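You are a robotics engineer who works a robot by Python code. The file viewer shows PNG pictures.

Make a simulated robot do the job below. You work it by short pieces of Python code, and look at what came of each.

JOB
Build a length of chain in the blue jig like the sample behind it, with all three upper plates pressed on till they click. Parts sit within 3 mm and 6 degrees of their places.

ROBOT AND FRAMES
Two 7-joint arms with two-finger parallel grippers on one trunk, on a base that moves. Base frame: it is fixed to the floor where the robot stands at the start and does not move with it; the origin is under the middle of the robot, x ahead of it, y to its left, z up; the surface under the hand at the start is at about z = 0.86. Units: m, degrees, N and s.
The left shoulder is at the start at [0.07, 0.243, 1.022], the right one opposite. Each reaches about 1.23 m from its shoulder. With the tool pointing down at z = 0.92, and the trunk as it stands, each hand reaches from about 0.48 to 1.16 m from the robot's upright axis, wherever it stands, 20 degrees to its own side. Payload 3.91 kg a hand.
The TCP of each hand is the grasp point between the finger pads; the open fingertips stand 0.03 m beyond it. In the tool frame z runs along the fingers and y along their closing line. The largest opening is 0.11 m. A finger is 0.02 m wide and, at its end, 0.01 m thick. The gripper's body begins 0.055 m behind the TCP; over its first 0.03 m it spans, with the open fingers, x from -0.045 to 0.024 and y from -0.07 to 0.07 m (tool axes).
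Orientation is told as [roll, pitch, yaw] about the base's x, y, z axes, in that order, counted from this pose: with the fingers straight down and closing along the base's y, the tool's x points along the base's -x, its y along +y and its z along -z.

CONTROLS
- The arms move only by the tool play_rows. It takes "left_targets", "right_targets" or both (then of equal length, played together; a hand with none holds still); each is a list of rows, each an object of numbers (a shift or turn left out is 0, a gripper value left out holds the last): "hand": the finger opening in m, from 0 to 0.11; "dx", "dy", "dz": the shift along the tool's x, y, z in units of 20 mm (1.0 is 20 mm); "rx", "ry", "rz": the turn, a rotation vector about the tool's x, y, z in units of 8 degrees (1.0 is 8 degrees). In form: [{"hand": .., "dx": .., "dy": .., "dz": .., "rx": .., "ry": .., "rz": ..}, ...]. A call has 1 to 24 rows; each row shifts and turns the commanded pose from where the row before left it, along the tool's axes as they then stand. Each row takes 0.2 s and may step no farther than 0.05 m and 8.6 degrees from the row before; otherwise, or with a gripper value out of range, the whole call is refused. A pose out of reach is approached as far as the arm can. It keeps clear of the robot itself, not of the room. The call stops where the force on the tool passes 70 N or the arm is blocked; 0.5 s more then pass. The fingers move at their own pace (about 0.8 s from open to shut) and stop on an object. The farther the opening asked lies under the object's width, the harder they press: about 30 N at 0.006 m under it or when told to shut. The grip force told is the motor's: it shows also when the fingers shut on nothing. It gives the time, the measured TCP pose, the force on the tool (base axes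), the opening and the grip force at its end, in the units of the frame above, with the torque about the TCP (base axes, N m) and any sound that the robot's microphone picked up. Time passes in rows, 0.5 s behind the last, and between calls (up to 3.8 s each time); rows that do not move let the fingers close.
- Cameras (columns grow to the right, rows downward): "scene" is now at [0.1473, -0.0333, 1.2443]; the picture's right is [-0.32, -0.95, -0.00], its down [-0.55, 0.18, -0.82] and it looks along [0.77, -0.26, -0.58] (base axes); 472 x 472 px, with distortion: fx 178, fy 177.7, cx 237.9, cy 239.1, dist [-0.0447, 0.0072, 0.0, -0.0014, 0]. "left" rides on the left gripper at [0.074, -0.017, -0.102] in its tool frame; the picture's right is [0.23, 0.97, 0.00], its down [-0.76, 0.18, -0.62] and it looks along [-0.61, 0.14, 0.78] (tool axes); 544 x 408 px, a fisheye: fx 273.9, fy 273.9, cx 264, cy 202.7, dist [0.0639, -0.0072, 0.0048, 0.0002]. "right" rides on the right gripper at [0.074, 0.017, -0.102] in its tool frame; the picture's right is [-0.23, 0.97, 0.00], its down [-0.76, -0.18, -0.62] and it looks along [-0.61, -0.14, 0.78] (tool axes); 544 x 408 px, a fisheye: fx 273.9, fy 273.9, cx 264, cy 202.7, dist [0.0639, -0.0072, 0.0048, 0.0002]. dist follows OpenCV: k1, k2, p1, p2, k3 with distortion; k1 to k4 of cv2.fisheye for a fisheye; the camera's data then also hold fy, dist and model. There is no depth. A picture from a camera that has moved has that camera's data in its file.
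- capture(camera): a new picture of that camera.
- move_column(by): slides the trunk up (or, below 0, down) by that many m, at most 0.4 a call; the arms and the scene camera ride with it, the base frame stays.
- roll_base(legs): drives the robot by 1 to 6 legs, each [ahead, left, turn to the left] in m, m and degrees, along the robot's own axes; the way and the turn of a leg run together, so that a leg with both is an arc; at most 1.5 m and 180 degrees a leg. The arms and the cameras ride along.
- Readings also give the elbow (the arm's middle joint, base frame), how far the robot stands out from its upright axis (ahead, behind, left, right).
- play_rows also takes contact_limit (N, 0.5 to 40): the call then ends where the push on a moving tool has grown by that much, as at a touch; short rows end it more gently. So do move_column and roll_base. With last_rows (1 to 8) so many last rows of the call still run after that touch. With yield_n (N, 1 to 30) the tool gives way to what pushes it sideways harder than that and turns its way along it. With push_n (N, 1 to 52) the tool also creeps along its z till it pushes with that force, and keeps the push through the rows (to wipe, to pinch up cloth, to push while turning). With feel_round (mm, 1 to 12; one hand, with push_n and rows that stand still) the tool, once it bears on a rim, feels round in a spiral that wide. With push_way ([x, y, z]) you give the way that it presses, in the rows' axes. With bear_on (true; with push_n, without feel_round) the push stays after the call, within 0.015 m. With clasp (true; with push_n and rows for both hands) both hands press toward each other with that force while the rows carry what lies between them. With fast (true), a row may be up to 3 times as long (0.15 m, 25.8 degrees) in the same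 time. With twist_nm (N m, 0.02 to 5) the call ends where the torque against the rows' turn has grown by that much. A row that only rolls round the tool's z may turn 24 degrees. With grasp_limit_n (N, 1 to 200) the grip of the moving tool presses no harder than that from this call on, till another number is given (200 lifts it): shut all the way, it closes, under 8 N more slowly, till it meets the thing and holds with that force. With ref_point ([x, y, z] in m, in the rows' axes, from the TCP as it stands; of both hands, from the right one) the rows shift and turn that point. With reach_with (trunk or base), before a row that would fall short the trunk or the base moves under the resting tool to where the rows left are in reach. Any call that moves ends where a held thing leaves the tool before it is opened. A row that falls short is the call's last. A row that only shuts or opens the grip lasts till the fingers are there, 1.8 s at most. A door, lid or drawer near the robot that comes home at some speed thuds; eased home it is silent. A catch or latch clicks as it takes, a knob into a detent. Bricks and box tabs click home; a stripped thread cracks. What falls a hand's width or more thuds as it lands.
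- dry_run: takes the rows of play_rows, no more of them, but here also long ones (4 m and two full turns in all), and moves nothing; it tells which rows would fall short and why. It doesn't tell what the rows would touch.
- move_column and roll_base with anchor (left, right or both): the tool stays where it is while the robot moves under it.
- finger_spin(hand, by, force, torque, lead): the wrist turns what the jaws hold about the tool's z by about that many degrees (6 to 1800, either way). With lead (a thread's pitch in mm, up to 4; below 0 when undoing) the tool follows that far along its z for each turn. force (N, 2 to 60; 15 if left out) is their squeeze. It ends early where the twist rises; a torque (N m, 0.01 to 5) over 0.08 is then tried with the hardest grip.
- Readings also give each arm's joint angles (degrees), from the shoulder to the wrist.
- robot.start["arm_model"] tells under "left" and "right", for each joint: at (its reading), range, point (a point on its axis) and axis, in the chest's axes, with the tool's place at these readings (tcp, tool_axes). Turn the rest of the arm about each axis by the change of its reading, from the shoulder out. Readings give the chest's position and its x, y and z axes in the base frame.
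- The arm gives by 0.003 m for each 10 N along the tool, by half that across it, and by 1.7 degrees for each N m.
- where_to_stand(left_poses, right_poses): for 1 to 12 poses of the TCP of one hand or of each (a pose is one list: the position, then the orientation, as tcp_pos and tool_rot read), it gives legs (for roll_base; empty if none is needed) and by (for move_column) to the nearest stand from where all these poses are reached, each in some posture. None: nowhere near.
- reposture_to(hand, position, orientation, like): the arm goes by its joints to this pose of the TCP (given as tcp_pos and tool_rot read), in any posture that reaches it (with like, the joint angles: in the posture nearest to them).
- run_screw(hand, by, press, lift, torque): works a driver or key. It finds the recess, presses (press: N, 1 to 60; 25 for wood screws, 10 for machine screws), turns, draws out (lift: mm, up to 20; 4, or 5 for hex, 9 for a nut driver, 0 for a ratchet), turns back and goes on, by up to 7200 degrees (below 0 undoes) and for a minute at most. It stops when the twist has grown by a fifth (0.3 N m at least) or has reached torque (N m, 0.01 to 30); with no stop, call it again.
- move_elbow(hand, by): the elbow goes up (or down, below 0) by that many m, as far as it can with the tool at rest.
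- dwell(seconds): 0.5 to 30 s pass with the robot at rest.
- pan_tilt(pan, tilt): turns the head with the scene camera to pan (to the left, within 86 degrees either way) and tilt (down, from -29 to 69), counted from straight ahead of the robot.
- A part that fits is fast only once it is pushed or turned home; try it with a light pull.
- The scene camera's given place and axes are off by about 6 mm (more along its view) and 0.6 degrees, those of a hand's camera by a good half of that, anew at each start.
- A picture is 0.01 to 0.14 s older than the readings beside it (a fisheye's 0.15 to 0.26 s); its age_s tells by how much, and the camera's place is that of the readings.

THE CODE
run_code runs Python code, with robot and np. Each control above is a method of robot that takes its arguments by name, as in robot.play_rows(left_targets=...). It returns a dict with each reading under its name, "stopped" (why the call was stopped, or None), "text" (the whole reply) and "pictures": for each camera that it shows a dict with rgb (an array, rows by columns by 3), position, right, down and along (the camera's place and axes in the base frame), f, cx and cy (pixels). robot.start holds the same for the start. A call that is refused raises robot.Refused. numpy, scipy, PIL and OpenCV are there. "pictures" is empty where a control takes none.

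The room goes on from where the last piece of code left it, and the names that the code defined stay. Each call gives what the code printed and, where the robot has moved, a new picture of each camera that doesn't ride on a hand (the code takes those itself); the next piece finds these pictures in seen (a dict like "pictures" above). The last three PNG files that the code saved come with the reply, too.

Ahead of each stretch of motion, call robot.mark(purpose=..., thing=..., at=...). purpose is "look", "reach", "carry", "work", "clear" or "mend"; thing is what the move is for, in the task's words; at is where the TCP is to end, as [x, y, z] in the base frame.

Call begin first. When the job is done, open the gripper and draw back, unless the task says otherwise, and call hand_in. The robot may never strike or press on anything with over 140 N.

Request:
begin()

```text
The code runs in /workdir/runs/start0.
clock: 0.0
left_tcp_pos: [0.7401, 0.0131, 1.1375]
left_tool_rot: [0.1, 0.1, 0.1]
left_wrist_force: [-0.1, -0.1, -0.2]
left_moment: [0.0, -0.03, 0.02]
left_grip_width: 0.1099
left_grip_force: 0.1
left_joint angles: [101.2, 25.3, -70.8, 94.0, -77.6, 112.7, -107.1]
left_elbow: [0.5618, 0.4413, 1.1307]
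right_tcp_pos: [0.486, -0.4981, 1.1317]
right_tool_rot: [0.1, 0.1, 0.0]
right_wrist_force: [0.7, -0.2, 0.9]
right_moment: [0.01, 0.01, -0.03]
right_grip_width: 0.11
right_grip_force: 0.1
right_joint angles: [16.8, 119.6, 3.5, 122.5, 125.3, -91.6, 29.5]
right_elbow: [0.0294, -0.7145, 1.2904]
trunk travel left (down, up): [-0.467, 0.473]
robot x, y, heading: [-0.0039, 0.0, -0.0]
stands out: [0.797, 0.27, 0.529, 0.815]
chest position: [0.0076, -0.0036, 1.0206]
chest axes: [[1.0, 0.0, -0.0074], [0.0, 1.0, 0.003], [0.0074, -0.003, 1.0]]
head pan, tilt: [-18.6, 34.8]
at 0 s; pictures: scene
```

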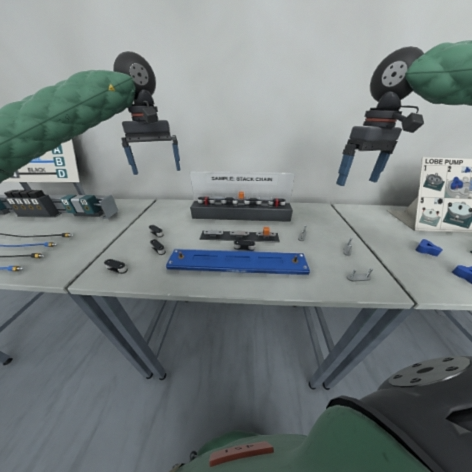

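```python
from PIL import Image
import cv2
print(robot.start.keys())
print(robot.start['arm_model'])
def save(p,name,box=None,s=1):
    im=Image.fromarray(p['rgb'] if isinstance(p,dict) else p)
    if box: im=im.crop(box)
    im=im.resize((int(im.width*s),int(im.height*s)),Image.LANCZOS)
    im.save(name)
sc=robot.capture(camera='scene')
print(sc.keys())
sc0=sc['pictures']['scene']
print({k:v for k,v in sc0.items() if k!='rgb'})
save(sc0,'a.png',(90,160,400,310),4.5)
l=robot.capture(camera='left')['pictures']['left']; r=robot.capture(camera='right')['pictures']['right']
print({k:v for k,v in l.items() if k!='rgb'})
print({k:v for k,v in r.items() if k!='rgb'})
save(l,'l.png',s=2);save(r,'r.png',s=2)
```

```text
dict_keys(['stopped', 'text', 'clock', 'left_tcp_pos', 'left_tool_rot', 'left_wrist_force', 'left_moment', 'left_grip_width', 'left_grip_force', 'left_joint angles', 'left_elbow', 'right_tcp_pos', 'right_tool_rot', 'right_wrist_force', 'right_moment', 'right_grip_width', 'right_grip_force', 'right_joint angles', 'right_elbow', 'trunk travel left (down, up)', 'robot x, y, heading', 'stands out', 'chest position', 'chest axes', 'head pan, tilt', 'pictures', 'arm_model'])
{'left': {'at': [101.24, 25.32, -70.76, 93.95, -77.6, 112.67, -107.12], 'range': [[-66.0, 170.0], [-23.0, 147.0], [-147.0, 147.0], [2.0, 144.0], [-164.0, 164.0], [-115.0, 115.0], [-172.0, 172.0]], 'point': [[0.0625, 0.1589, 0.0007], [0.0625, 0.2455, 0.0005], [0.2061, 0.315, 0.0299], [0.5534, 0.4454, 0.1137], [0.6297, 0.3186, 0.1843], [0.7204, 0.0199, 0.3178], [0.7211, 0.0197, 0.2628]], 'axis': [[0.0, -1.0, 0.003], [-0.2022, 0.0029, 0.9793], [-0.8853, -0.4282, -0.1815], [0.3289, -0.3005, -0.8953], [-0.267, 0.8798, -0.3933], [0.9553, 0.2953, 0.012], [-0.014, 0.0046, 0.9999]], 'slides': [False, False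, False, False, False, False, False], 'tcp': [0.723, 0.019, 0.1278], 'tool_axes': [[-0.9999, -0.001, -0.014], [-0.0009, 1.0, -0.0047], [0.014, -0.0046, -0.9999]]}, 'right': {'at': [16.83, 119.56, 3.51, 122.47, 125.29, -91.63, 29.5], 'range': [[-66.0, 170.0], [-23.0, 147.0], [-147.0, 147.0], [2.0, 144.0], [-164.0, 164.0], [-115.0, 115.0], [-172.0, 172.0]], 'point': [[0.0625, -0.1529, 0.0016], [0.0624, -0.2395, 0.0019], [0.0387, -0.3804, 0.0788], [0.0181, -0.708, 0.271], [0.1711, -0.6558, 0.2988], [0.4662, -0.4886, 0.3118], [0.467, -0.4889, 0.2568]], 'axis': [[0.0, -1.0, 0.003], [-0.955, -0.0009, -0.2966], [-0.1463, -0.8684, 0.4737], [-0.316, 0.4948, 0.8095], [0.8694, 0.4926, 0.0383], [0.4926, -0.8702, 0.0106], [0.0137, -0.0044, -0.9999]], 'slides': [False, False, False, False, False, False, False], 'tcp': [0.4688, -0.4895, 0.1218], 'tool_axes': [[-0.9999, -0.0002, -0.0137], [-0.0002, 1.0, -0.0044], [0.0137, -0.0044, -0.9999]]}}
dict_keys(['stopped', 'text', 'taken', 'pictures'])
{'position': array([ 0.1473, -0.0333,  1.2443]), 'right': array([-3.184e-01, -9.480e-01, -4.000e-04]), 'down': array([-0.5473,  0.1842, -0.8164]), 'along': array([ 0.774 , -0.2597, -0.5775]), 'f': 178.0, 'cx': 237.9, 'cy': 239.1, 'fy': 177.7, 'dist': array([-0.0447,  0.0072,  0.    , -0.0014,  0.    ]), 'model': 'radial', 'age_s': 0.035}
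{'position': array([ 0.665 , -0.0069,  1.2384]), 'right': array([-0.23  ,  0.9732,  0.0016]), 'down': array([0.7626, 0.1792, 0.6216]), 'along': array([ 0.6046,  0.1442, -0.7833]), 'f': 273.9, 'cx': 264.0, 'cy': 202.7, 'fy': 273.9, 'dist': array([ 0.0639, -0.0072,  0.0048,  0.0002]), 'model': 'fisheye', 'age_s': 0.193}
{'position': array([ 0.412 , -0.4784,  1.2341]), 'right': array([0.2247, 0.9744, 0.002 ]), 'down': array([ 0.7622, -0.1771,  0.6227]), 'along': array([ 0.607 , -0.1383, -0.7825]), 'f': 273.9, 'cx': 264.0, 'cy': 202.7, 'fy': 273.9, 'dist': array([ 0.0639, -0.0072,  0.0048,  0.0002]), 'model': 'fisheye', 'age_s': 0.177}
at 0 s; pictures: a.png, l.png, r.png
```

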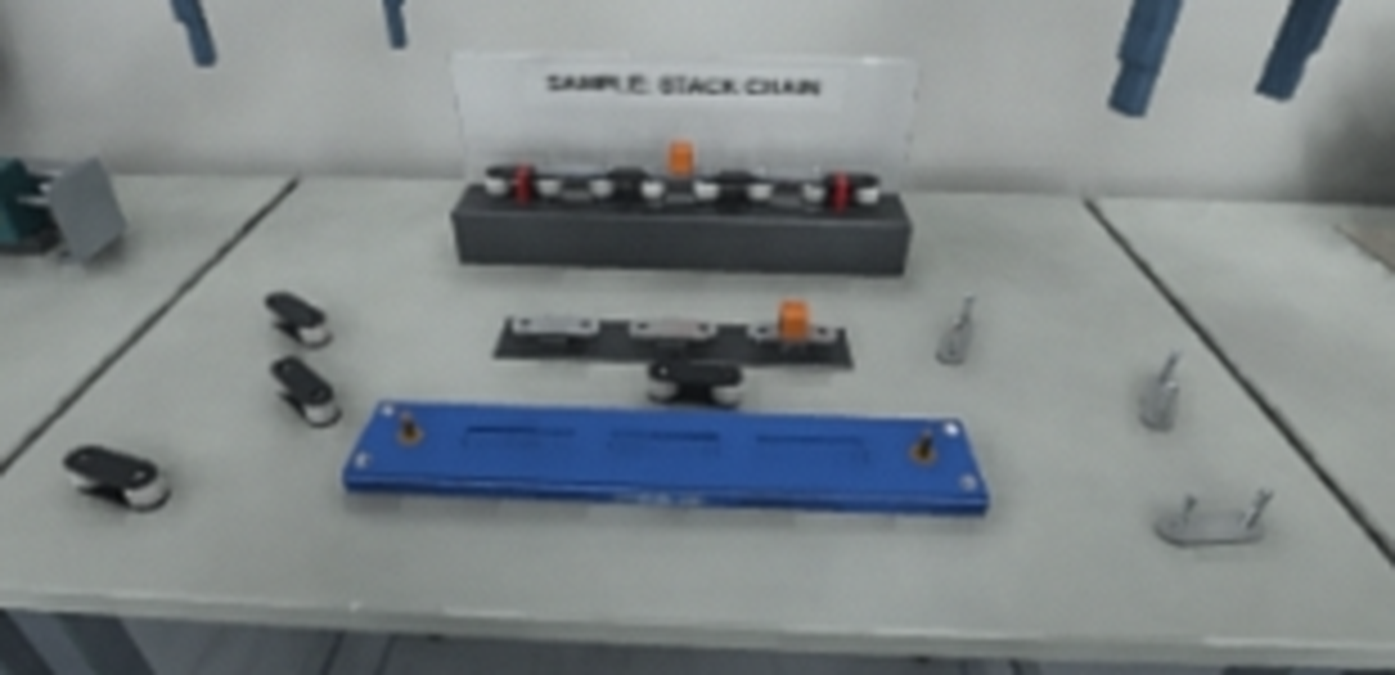

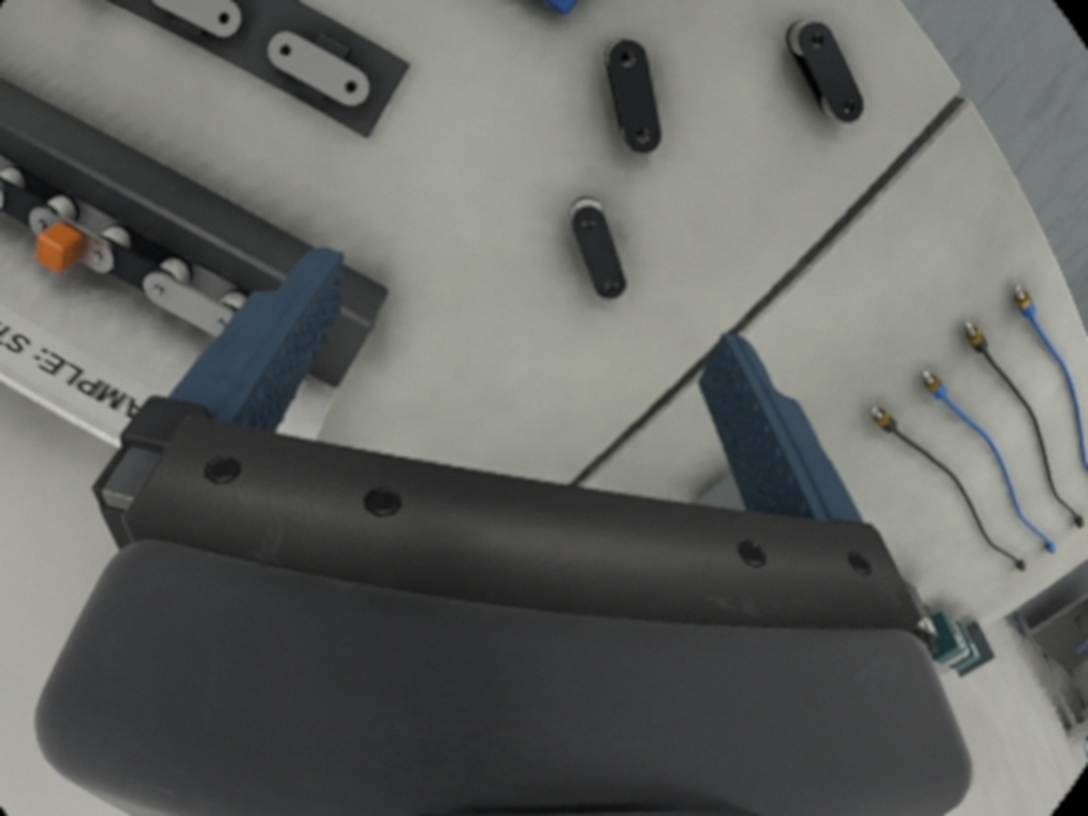

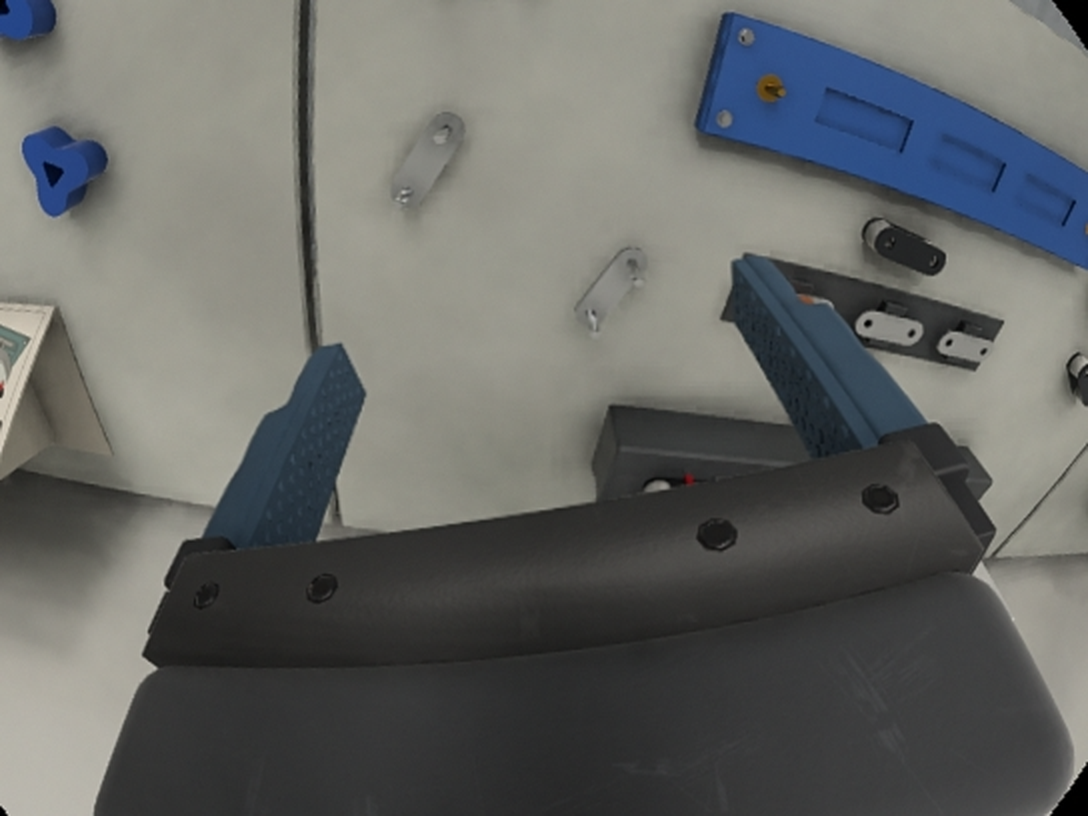

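```python
def Kof(p): return np.array([[p['f'],0,p['cx']],[0,p['fy'],p['cy']],[0,0,1.]])
def Rof(p): return np.array([p['right'],p['down'],p['along']],float)
def proj(p,P):
    P=np.asarray(P,float).reshape(-1,3)
    c=(P-p['position'])@Rof(p).T
    d=p['dist']
    if p['model']=='fisheye':
        r=np.hypot(c[:,0],c[:,1]); th=np.arctan2(r,c[:,2])
        td=th*(1+d[0]*th**2+d[1]*th**4+d[2]*th**6+d[3]*th**8)
        s=td/np.maximum(r,1e-12)
        x=c[:,0]*s;y=c[:,1]*s
    else:
        a=c[:,0]/c[:,2];b=c[:,1]/c[:,2];r2=a*a+b*b
        k=1+d[0]*r2+d[1]*r2**2+d[4]*r2**3
        x=a*k+2*d[2]*a*b+d[3]*(r2+2*a*a); y=b*k+d[2]*(r2+2*b*b)+2*d[3]*a*b
    return np.stack([p['f']*x+p['cx'],p['fy']*y+p['cy']],1)
def ray(p,uv):
    uv=np.asarray(uv,float).reshape(-1,1,2)
    if p['model']=='fisheye':
        x=(uv[:,0,0]-p['cx'])/p['f'];y=(uv[:,0,1]-p['cy'])/p['fy']; td=np.hypot(x,y); th=td.copy(); d=p['dist']
        for _ in range(30):
            th=th-(th*(1+d[0]*th**2+d[1]*th**4+d[2]*th**6+d[3]*th**8)-td)/(1+3*d[0]*th**2+5*d[1]*th**4+7*d[2]*th**6+9*d[3]*th**8)
        s=np.sin(th)/np.maximum(td,1e-12)
        c=np.stack([x*s,y*s,np.cos(th)],1)
    else:
        n=cv2.undistortPointsIter(uv,Kof(p),np.array(p['dist'],float),None,None,(3,100,1e-9)).reshape(-1,2)
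        c=np.c_[n,np.ones(len(n))]
    d=c@Rof(p); return d/np.linalg.norm(d,axis=1,keepdims=True)
def hit(p,uv,z):
    d=ray(p,uv); t=(z-p['position'][2])/d[:,2]
    return p['position']+d*t[:,None]
def tri(obs):
    A=np.zeros((3,3));b=np.zeros(3)
    for p,uv in obs:
        d=ray(p,uv)[0];M=np.eye(3)-np.outer(d,d);A+=M;b+=M@p['position']
    X=np.linalg.solve(A,b)
    return X,[np.round(proj(p,X)[0]-np.array(uv),1) for p,uv in obs]
def rect(p,x0,x1,y0,y1,z,res=0.0005,name=None,grid=0.05):
    # picture up = +x, picture right = -y
    xs=np.arange(x1,x0,-res); ys=np.arange(y1,y0,-res)
    X,Y=np.meshgrid(xs,ys,indexing='ij')
    uv=proj(p,np.stack([X.ravel(),Y.ravel(),np.full(X.size,z)],1)).astype(np.float32)
    im=cv2.remap(p['rgb'],uv[:,0].reshape(X.shape),uv[:,1].reshape(X.shape),cv2.INTER_CUBIC)
    im=np.ascontiguousarray(im)
    if grid:
        for gx in np.arange(np.ceil(x0/grid)*grid,x1,grid):
            r=int(round((x1-gx)/res)); cv2.line(im,(0,r),(12,r),(255,0,0),1); cv2.putText(im,'%.3f'%gx,(14,r+4),0,0.4,(255,0,0),1)
            for gy in np.arange(np.ceil(y0/grid)*grid,y1,grid):
                c=int(round((y1-gy)/res)); cv2.drawMarker(im,(c,r),(255,0,0),0,5,1)
        for gy in np.arange(np.ceil(y0/grid)*grid,y1,grid):
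            c=int(round((y1-gy)/res)); cv2.line(im,(c,0),(c,12),(255,0,0),1); cv2.putText(im,'%.3f'%gy,(c-20,24),0,0.4,(255,0,0),1)
    if name: Image.fromarray(im).save(name)
    return im
l0,r0=l,r
rect(sc0,0.35,0.9,-0.6,0.15,0.86,0.0006,'a.png');
rect(l0,0.35,0.9,-0.6,0.15,0.86,0.0006,'l.png');
rect(r0,0.35,0.9,-0.6,0.15,0.86,0.0006,'r.png');
```

```text
at 0 s; pictures: a.png, l.png, r.png
```

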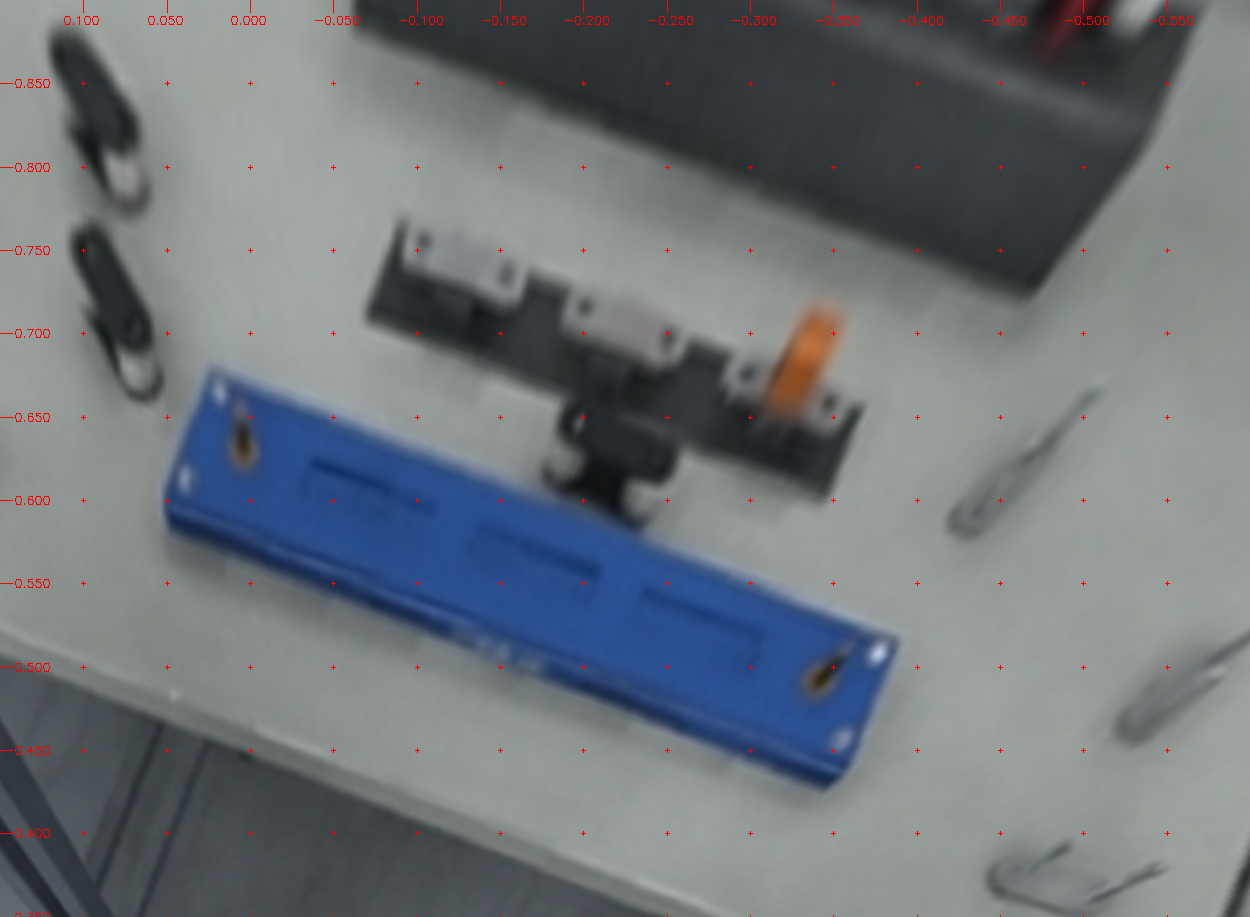

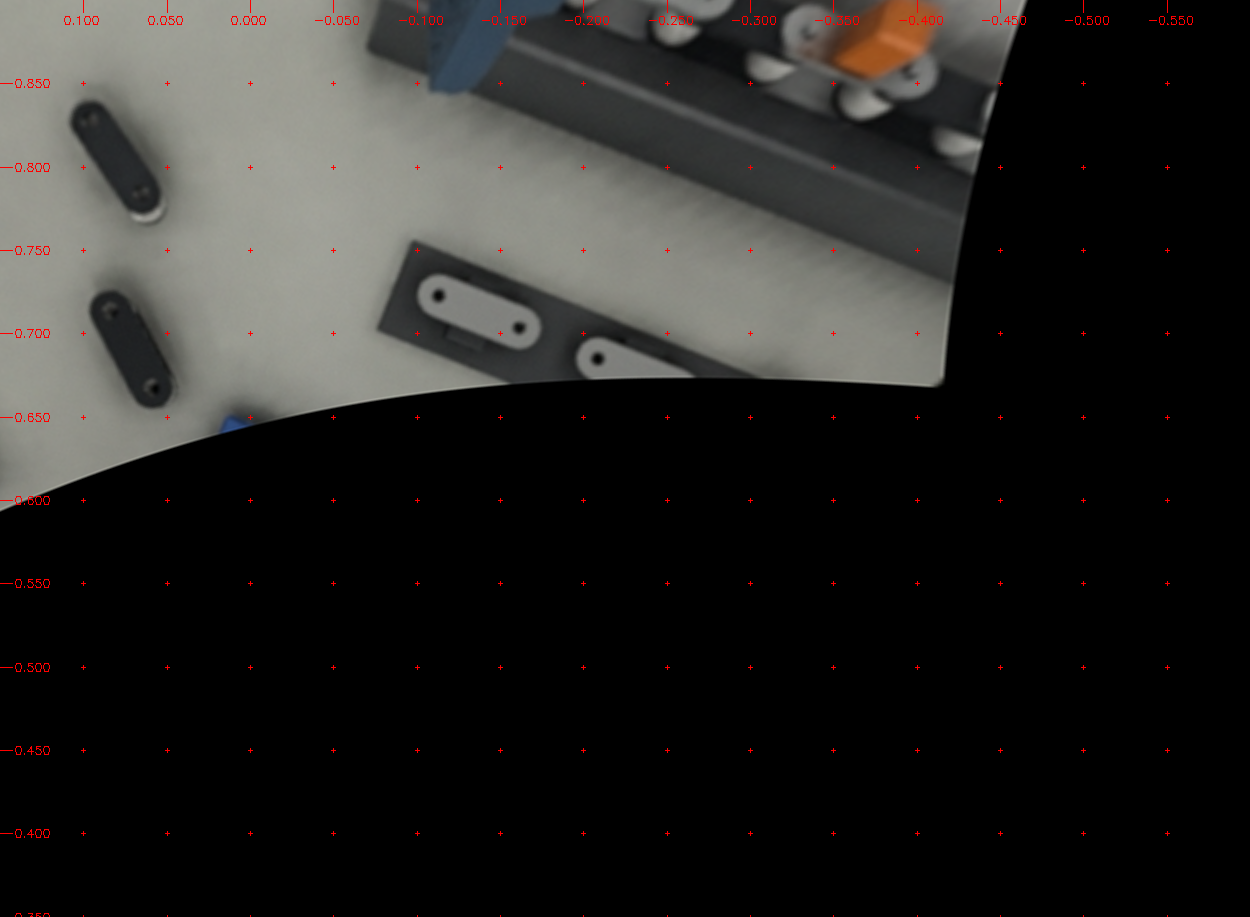

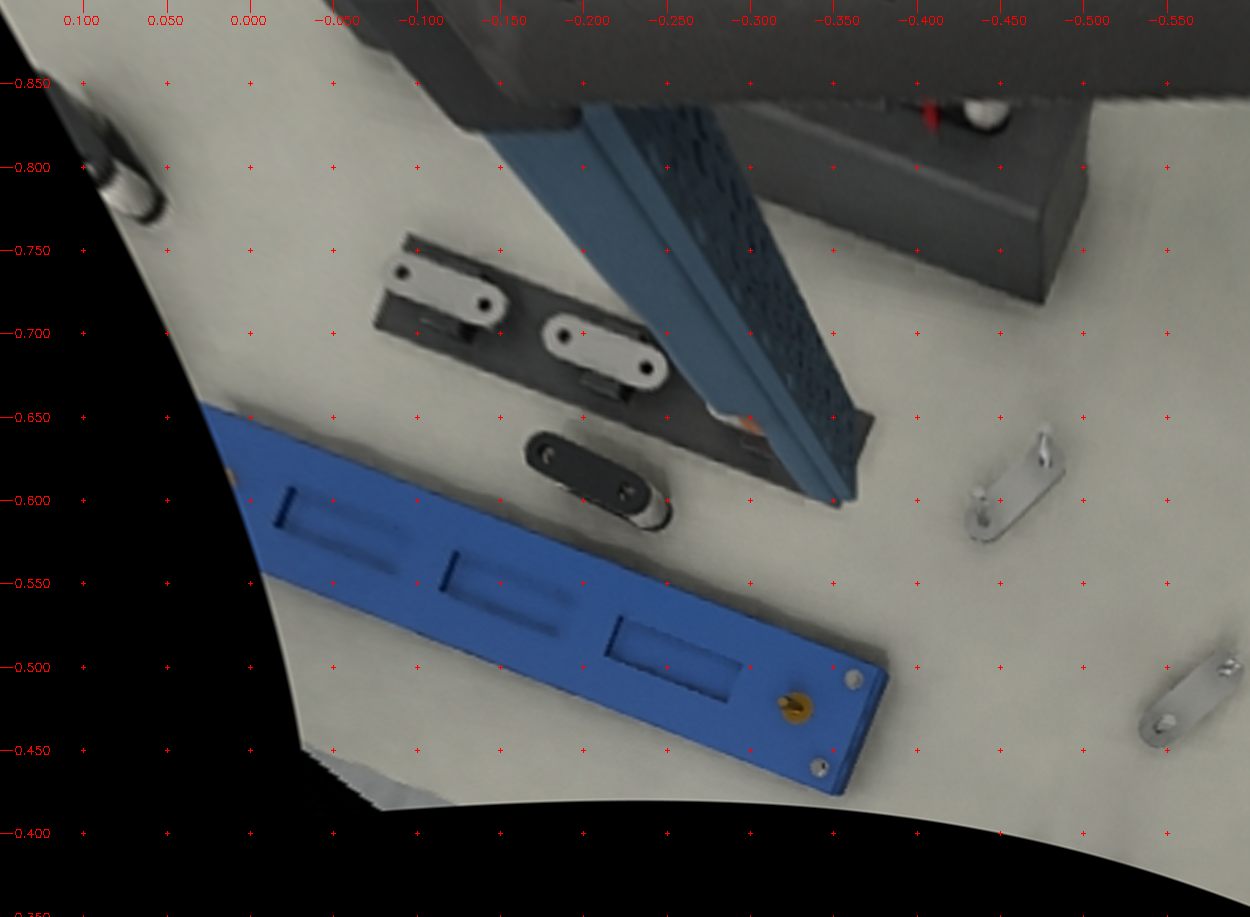

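```python
save(l0,'l.png',(0,0,220,200),6)
save(r0,'r.png',(180,0,544,200),4)
save(sc0,'a.png',(180,165,310,255),10)
```

```text
at 0 s; pictures: l.png, r.png, a.png
```

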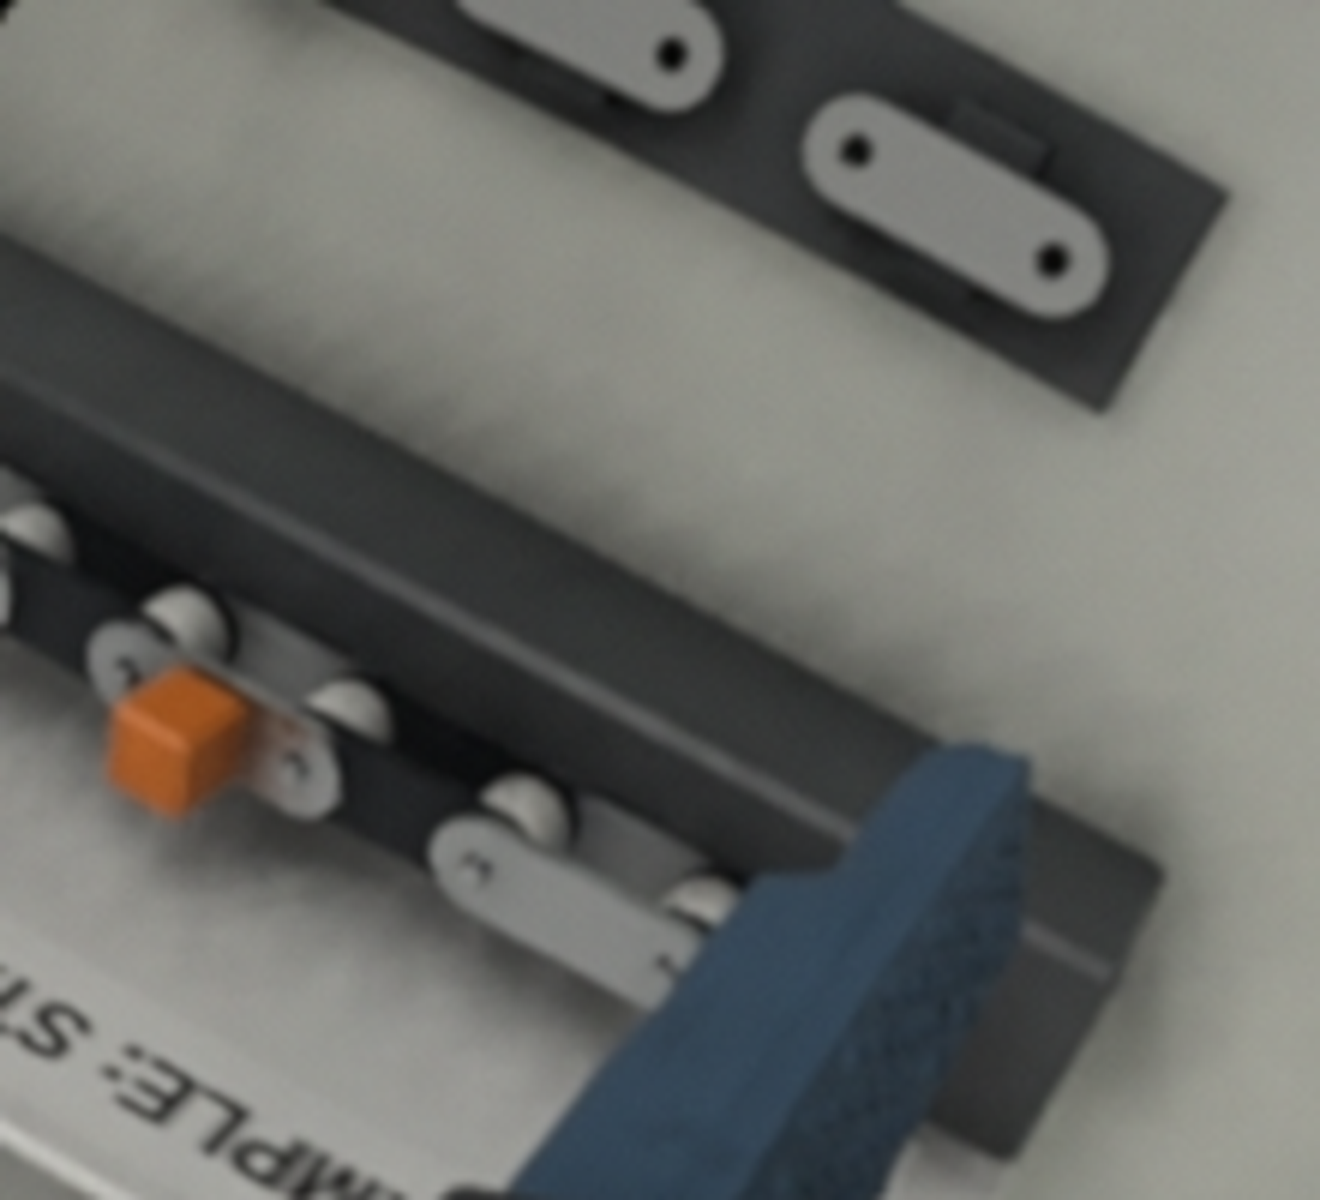

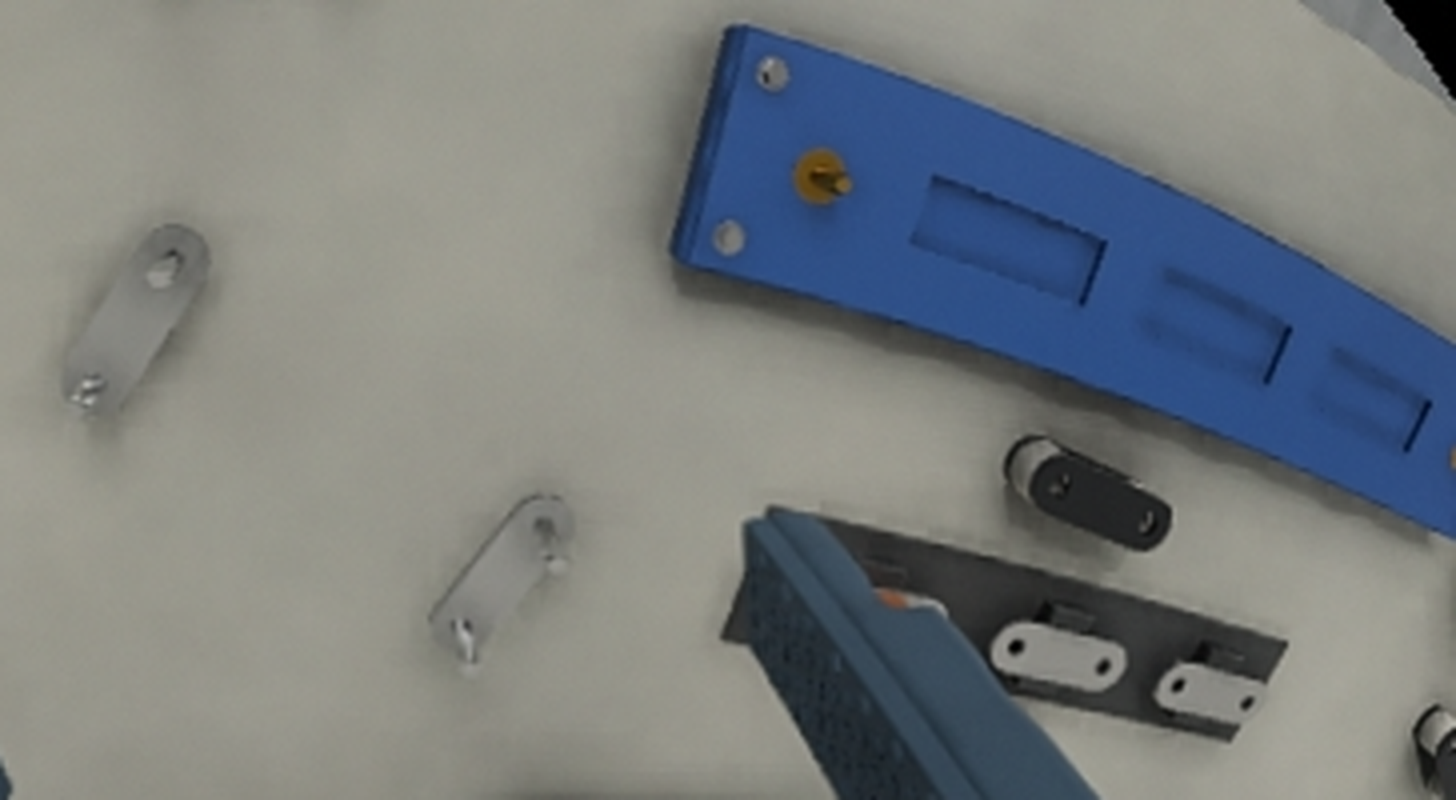

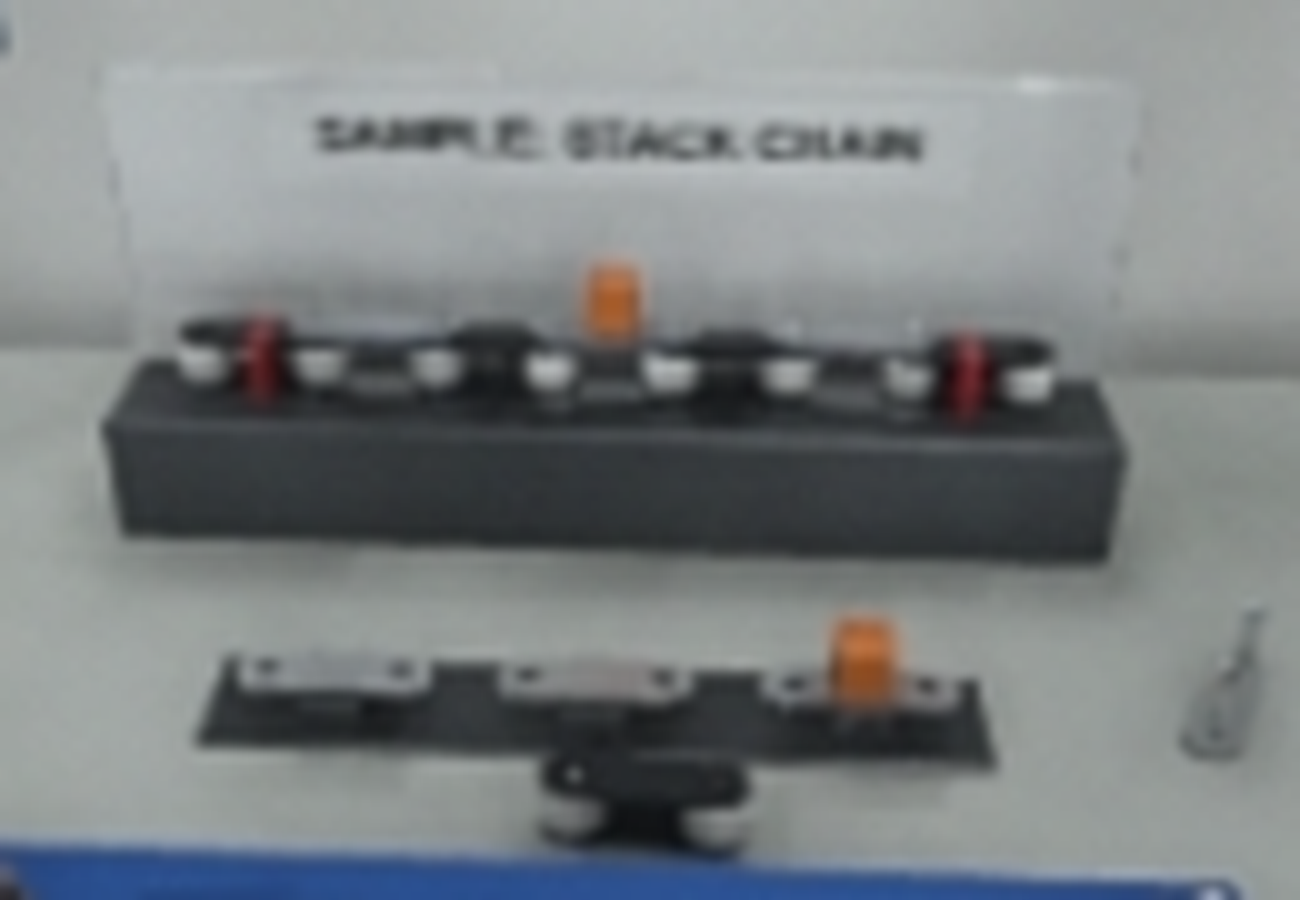

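```python
L=lambda x,y:(l0,(x/6-.5+0,y/6-.5))
R=lambda x,y:(r0,(x/4-.5+180,y/4-.5))
S=lambda x,y:(sc0,(x/10-.5+180,y/10-.5+165))
S2=lambda x,y:(sc0,(x/4.5-.5+90,y/4.5-.5+160))
np.set_printoptions(precision=4,suppress=True)
print('hole1',tri([L(1052,260),R(1247,703)]))
print('hole2',tri([L(856,150),R(1177,685)]))
print('hole3',tri([L(671,53),R(1103,666)]))
print('tray c',tri([L(1229,194),R(1289,643)]),tri([L(1229,194),R(1289,643),S(198,742)]))
print('tray c',tri([L(1104,413),R(1232,741)]))
print('brass base',tri([R(820,177),S2(924,452)]))
print('brass top',tri([R(843,185),S2(929,428)]))
print('screw',tri([R(772,73),S2(967,483)]),tri([R(729,237),S2(951,429)]))
print('pin top',tri([R(467,668),S2(970,297)]),tri([R(461,628),S2(958,335)]))
print('pin top',tri([R(84,400),S2(1176,354)]))
print('inner',tri([R(1146,522),S(575,773)]))
print(hit(sc0,[S2(1184,525)[1],S2(1250,523)[1]],0.864),hit(sc0,[S2(1191,497)[1],S2(1267,492)[1]],0.895))
print(hit(r0,[R(172,260)[1],R(95,385)[1],R(544,527)[1],R(461,628)[1]],0.864))
print(hit(l0,np.array([[627,57],[643,133],[817,40],[848,107],[588,222],[611,284]])/2-.5,0.885))
print(hit(r0,[R(*a)[1] for a in [(820,177),(932,176),(910,242),(1108,240),(1086,305),(1293,326),(1270,384),(1432,402),(1410,452)]],0.875))
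```

```text
hole1 (array([ 0.7207, -0.1088,  0.877 ]), [array([-0.4,  0.5]), array([ 0.2, -0.4])])
hole2 (array([ 0.7026, -0.1555,  0.876 ]), [array([-0.5,  0.7]), array([ 0.2, -0.6])])
hole3 (array([ 0.6845, -0.2007,  0.876 ]), [array([-0.5,  0.6]), array([ 0.2, -0.6])])
tray c (array([ 0.7023, -0.0758,  0.8619]), [array([-0.1,  0.1]), array([ 0. , -0.1])]) (array([ 0.7033, -0.0732,  0.8629]), [array([1.7, 1.2]), array([1.2, 0.4]), array([1.2, 0.3])])
tray c (array([ 0.7557, -0.0968,  0.8628]), [array([-0.4,  0.5]), array([ 0.2, -0.4])])
brass base (array([ 0.476 , -0.3318,  0.8749]), [array([1.7, 2.1]), array([0.9, 0.8])])
brass top (array([ 0.4763, -0.3321,  0.8955]), [array([2.2, 2.7]), array([1.1, 0.9])])
screw (array([ 0.4418, -0.3439,  0.8728]), [array([2.1, 2.5]), array([1.2, 0.8])]) (array([ 0.492 , -0.3646,  0.8741]), [array([1.6, 1.9]), array([0.8, 0.6])])
pin top (array([ 0.6299, -0.4768,  0.8843]), [array([1.1, 1.3]), array([0.5, 0.5])]) (array([ 0.6347, -0.4768,  0.8424]), [array([0.5, 0.5]), array([0.2, 0.2])])
pin top (array([ 0.499 , -0.5795,  0.8874]), [array([2.3, 2. ]), array([1.2, 0.5])])
inner (array([ 0.6197, -0.1903,  0.8777]), [array([1.1, 1.5]), array([0.5, 0.7])])
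[[ 0.3736 -0.461   0.864 ]
 [ 0.3602 -0.5041  0.864 ]] [[ 0.3717 -0.4493  0.895 ]
 [ 0.3587 -0.4991  0.895 ]]
[[ 0.4628 -0.5448  0.864 ]
 [ 0.4972 -0.5829  0.864 ]
 [ 0.5859 -0.4403  0.864 ]
 [ 0.6213 -0.4773  0.864 ]]
[[0.6663 0.0539 0.885 ]
 [0.7088 0.0774 0.885 ]
 [0.6146 0.1653 0.885 ]
 [0.6458 0.2042 0.885 ]
 [0.7757 0.0604 0.885 ]
 [0.8162 0.0894 0.885 ]]
[[ 0.4729 -0.334   0.875 ]
 [ 0.476  -0.2938  0.875 ]
 [ 0.4977 -0.3027  0.875 ]
 [ 0.5024 -0.2226  0.875 ]
 [ 0.5258 -0.2308  0.875 ]
 [ 0.5396 -0.1278  0.875 ]
 [ 0.5633 -0.1358  0.875 ]
 [ 0.5771 -0.0331  0.875 ]
 [ 0.6003 -0.0406  0.875 ]]
at 0 s; pictures: none, as the robot has not moved
```

```python
from scipy.spatial.transform import Rotation as Ro, Slerp
from scipy.optimize import least_squares
R0=np.diag([-1.,1,-1])
def Rm(rpy): return Ro.from_euler('xyz',rpy,degrees=True).as_matrix()@R0
def rpy(Rt): return Ro.from_matrix(Rt@R0).as_euler('xyz',degrees=True)
st=dict(robot.start)
def upd(o):
    global st
    st.update({k:v for k,v in o.items() if k!='pictures'}); return o
def pose(h): return np.array(st[h+'_tcp_pos'],float),Rm(st[h+'_tool_rot'])
def rows_from(p,Rt,poses,hands=None):
    rows=[]
    for i,(q,Q) in enumerate(poses):
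        d=Rt.T@(q-p)/0.02; w=Ro.from_matrix(Rt.T@Q).as_rotvec(degrees=True)/8
        r=dict(dx=d[0],dy=d[1],dz=d[2],rx=w[0],ry=w[1],rz=w[2]); r={k:float(v) for k,v in r.items()}
        if hands is not None and hands[i] is not None: r['hand']=float(hands[i])
        rows.append(r); p,Rt=q,Q
    return rows
def curve(pts,rad=0.04):
    pts=[np.array(a,float) for a in pts]; out=[pts[0]]
    for i in range(1,len(pts)-1):
        a,b,c=pts[i-1],pts[i],pts[i+1]
        la,lc=np.linalg.norm(a-b),np.linalg.norm(c-b)
        ra=min(rad,la*0.5); rc=min(rad,lc*0.5)
        A=b+(a-b)/la*ra; C=b+(c-b)/lc*rc
        for t in np.linspace(0,1,20): out.append((1-t)**2*A+2*t*(1-t)*b+t*t*C)
    out.append(pts[-1]); out=np.array(out)
    s=np.r_[0,np.cumsum(np.linalg.norm(np.diff(out,axis=0),axis=1))]
    return out,s
def ease(n):
    v=np.minimum(np.minimum((np.arange(n)+.7)/2.2,(n-np.arange(n)-.4)/2.6),1); return np.cumsum(v)/v.sum()
def plan(h,via,rot,hand=None,vmax=0.04,wmax=7.5,rad=0.04,rwin=(0,1),n=None,hand_at=0,start=None):
    p,Rt=pose(h) if start is None else start
    Q=Rm(rot) if np.ndim(rot)==1 else rot
    c,s=curve([p]+list(via),rad); Lg=s[-1]
    w=Ro.from_matrix(Rt.T@Q).as_rotvec()
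    m=n or 1
    while True:
        e=ease(m); f=np.clip((e-rwin[0])/(rwin[1]-rwin[0]),0,1)
        if np.diff(np.r_[0,e]).max()*Lg<=vmax and np.degrees(np.linalg.norm(w))*np.diff(np.r_[0,f]).max()<=wmax: break
        m+=1
    poses=[(np.array([np.interp(a*Lg,s,c[:,k]) for k in range(3)]),Rt@Ro.from_rotvec(w*b).as_matrix()) for a,b in zip(e,f)]
    hs=[None]*m
    if hand is not None: hs[min(hand_at,m-1)]=hand
    return rows_from(p,Rt,poses,hs)
def show(o,h):
    print(h,'t',o.get('clock'),'stop',o['stopped'],'pos',o[h+'_tcp_pos'],'rot',o[h+'_tool_rot'],'F',o[h+'_wrist_force'],'M',o[h+'_moment'],'w',o[h+'_grip_width'],'g',o[h+'_grip_force'],'q',o[h+'_joint angles'])
    for k in o:
        if 'sound' in k or 'hear' in k: print(k,o[k])
def play(h,rows,**kw):
    o=upd(robot.play_rows(**{h+'_targets':rows},**kw)); show(o,h); return o
shots=[]
def snap(h,tag):
    p=robot.capture(camera=h)['pictures'][h]
    p=dict(p); p.update(tag=tag,hand=h,tcp=np.array(st[h+'_tcp_pos'],float),rot=np.array(st[h+'_tool_rot'],float),w=st[h+'_grip_width'])
    shots.append(p); return p
for p_,h in((l0,'left'),(r0,'right')):
    p_.update(tag='start',hand=h,tcp=np.array(st[h+'_tcp_pos'],float),rot=np.array(st[h+'_tool_rot'],float),w=st[h+'_grip_width']); shots.append(p_)
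RP=[[0.604,-0.459,0.9,0,0,43.7],[0.48,-0.564,0.9,0,0,42],[0.366,-0.48,0.9,0,0,-15],[0.575,-0.072,0.91,0,0,-21.4],[0.538,-0.167,0.91,0,0,-21.4],[0.5,-0.262,0.91,0,0,-21.4],[0.61,-0.215,0.895,0,0,65],[0.482,-0.31,0.91,0,0,68.6],[0.64,-0.32,0.9,0,0,68.6],[0.538,-0.167,0.92,0,0,68.6],[0.575,-0.072,0.92,0,0,68.6]]
LP=[[0.6875,0.066,0.895,0,0,29],[0.63,0.185,0.895,0,0,51],[0.796,0.075,0.895,0,0,36],[0.594,-0.025,0.91,0,0,68.6],[0.556,-0.12,0.91,0,0,68.6],[0.52,-0.215,0.91,0,0,68.6],[0.71,-0.13,0.9,0,0,68.6]]
print(robot.where_to_stand(right_poses=RP)['text'])
print(robot.where_to_stand(left_poses=LP)['text'])
for h,PP in(('right',RP),('left',LP)):
  for a in PP:
    p,Rt=pose(h)
    print(h,a,robot.dry_run(**{h+'_targets':rows_from(p,Rt,[(np.array(a[:3])+[0,0,.06],Rm(a[3:])),(np.array(a[:3]),Rm(a[3:]))])})['text'])
```

```text
legs: []
by: -0.1
legs: []
by: 0.0
right [0.604, -0.459, 0.9, 0, 0, 43.7] every row is in reach
right [0.48, -0.564, 0.9, 0, 0, 42] every row is in reach
right [0.366, -0.48, 0.9, 0, 0, -15] right hand would fall short: row 2 (row 2: joint 4 at its end (1 is at the shoulder); short by 0.04 m and 0.0 degrees; the last pose is in reach with the trunk moved by -0.05 m; with reach_with the robot looks for a place from which the rows are in reach)
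right [0.575, -0.072, 0.91, 0, 0, -21.4] every row is in reach
right [0.538, -0.167, 0.91, 0, 0, -21.4] every row is in reach
right [0.5, -0.262, 0.91, 0, 0, -21.4] every row is in reach
right [0.61, -0.215, 0.895, 0, 0, 65] every row is in reach
right [0.482, -0.31, 0.91, 0, 0, 68.6] every row is in reach
right [0.64, -0.32, 0.9, 0, 0, 68.6] every row is in reach
right [0.538, -0.167, 0.92, 0, 0, 68.6] every row is in reach
right [0.575, -0.072, 0.92, 0, 0, 68.6] every row is in reach
left [0.6875, 0.066, 0.895, 0, 0, 29] every row is in reach
left [0.63, 0.185, 0.895, 0, 0, 51] every row is in reach
left [0.796, 0.075, 0.895, 0, 0, 36] every row is in reach
left [0.594, -0.025, 0.91, 0, 0, 68.6] every row is in reach
left [0.556, -0.12, 0.91, 0, 0, 68.6] every row is in reach
left [0.52, -0.215, 0.91, 0, 0, 68.6] every row is in reach
left [0.71, -0.13, 0.9, 0, 0, 68.6] every row is in reach
at 0 s; pictures: scene
```

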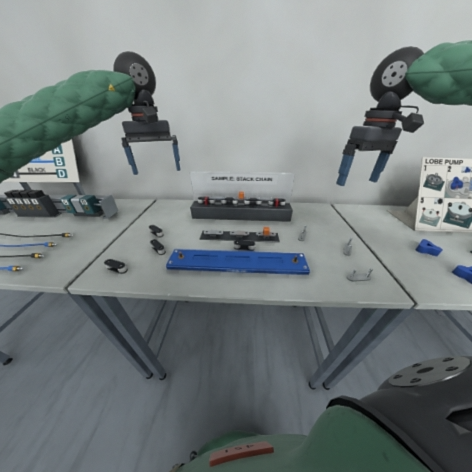

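```python
robot.mark(purpose='reach',thing='first lower pin plate',at=[0.604,-0.459,0.9])
o=upd(robot.roll_base(legs=[[-0.08,0,0]])); print(o['text'])
r1=snap('right','afterback'); l1=snap('left','afterback')
o=play('right',plan('right',[[0.604,-0.459,0.965]],[0,0,43.7],hand=0.082))
r2=snap('right','P1hover')
save(r1,'a.png',s=2);save(l1,'l.png',s=2);save(r2,'r.png',s=2.5)
```

```text
clock: 1.7
left_tcp_pos: [0.6618, 0.0121, 1.1357]
left_tool_rot: [0.1, 0.2, 0.2]
left_wrist_force: [0.4, -0.1, 0.3]
left_moment: [0.01, 0.01, 0.04]
left_grip_width: 0.1099
left_grip_force: 0.0
left_joint angles: [101.2, 25.3, -70.8, 93.8, -77.6, 112.7, -107.2]
left_elbow: [0.4817, 0.4414, 1.1295]
right_tcp_pos: [0.4078, -0.4961, 1.132]
right_tool_rot: [0.1, 0.2, 0.0]
right_wrist_force: [-0.5, -0.4, -0.4]
right_moment: [0.0, 0.0, -0.02]
right_grip_width: 0.11
right_grip_force: 0.0
right_joint angles: [16.6, 119.6, 3.6, 122.4, 125.3, -91.6, 29.5]
right_elbow: [-0.0494, -0.7134, 1.2916]
trunk travel left (down, up): [-0.467, 0.473]
robot x, y, heading: [-0.0786, -0.0014, -0.0]
stands out: [0.799, 0.27, 0.529, 0.815]
chest position: [-0.0707, -0.0039, 1.0208]
chest axes: [[1.0, -0.0003, -0.0078], [0.0003, 1.0, 0.003], [0.0078, -0.003, 1.0]]
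head pan, tilt: [-18.6, 34.8]
right t 4.6 stop None pos [0.6004, -0.4611, 0.9664] rot [0.0, 0.0, 43.7] F [0.6, -0.3, -0.2] M [0.03, 0.0, -0.01] w 0.0819 g 0.0 q [-26.3, 124.2, 23.4, 110.7, 116.3, -73.2, -12.1]
at 5 s; pictures: scene, a.png, l.png, r.png
```

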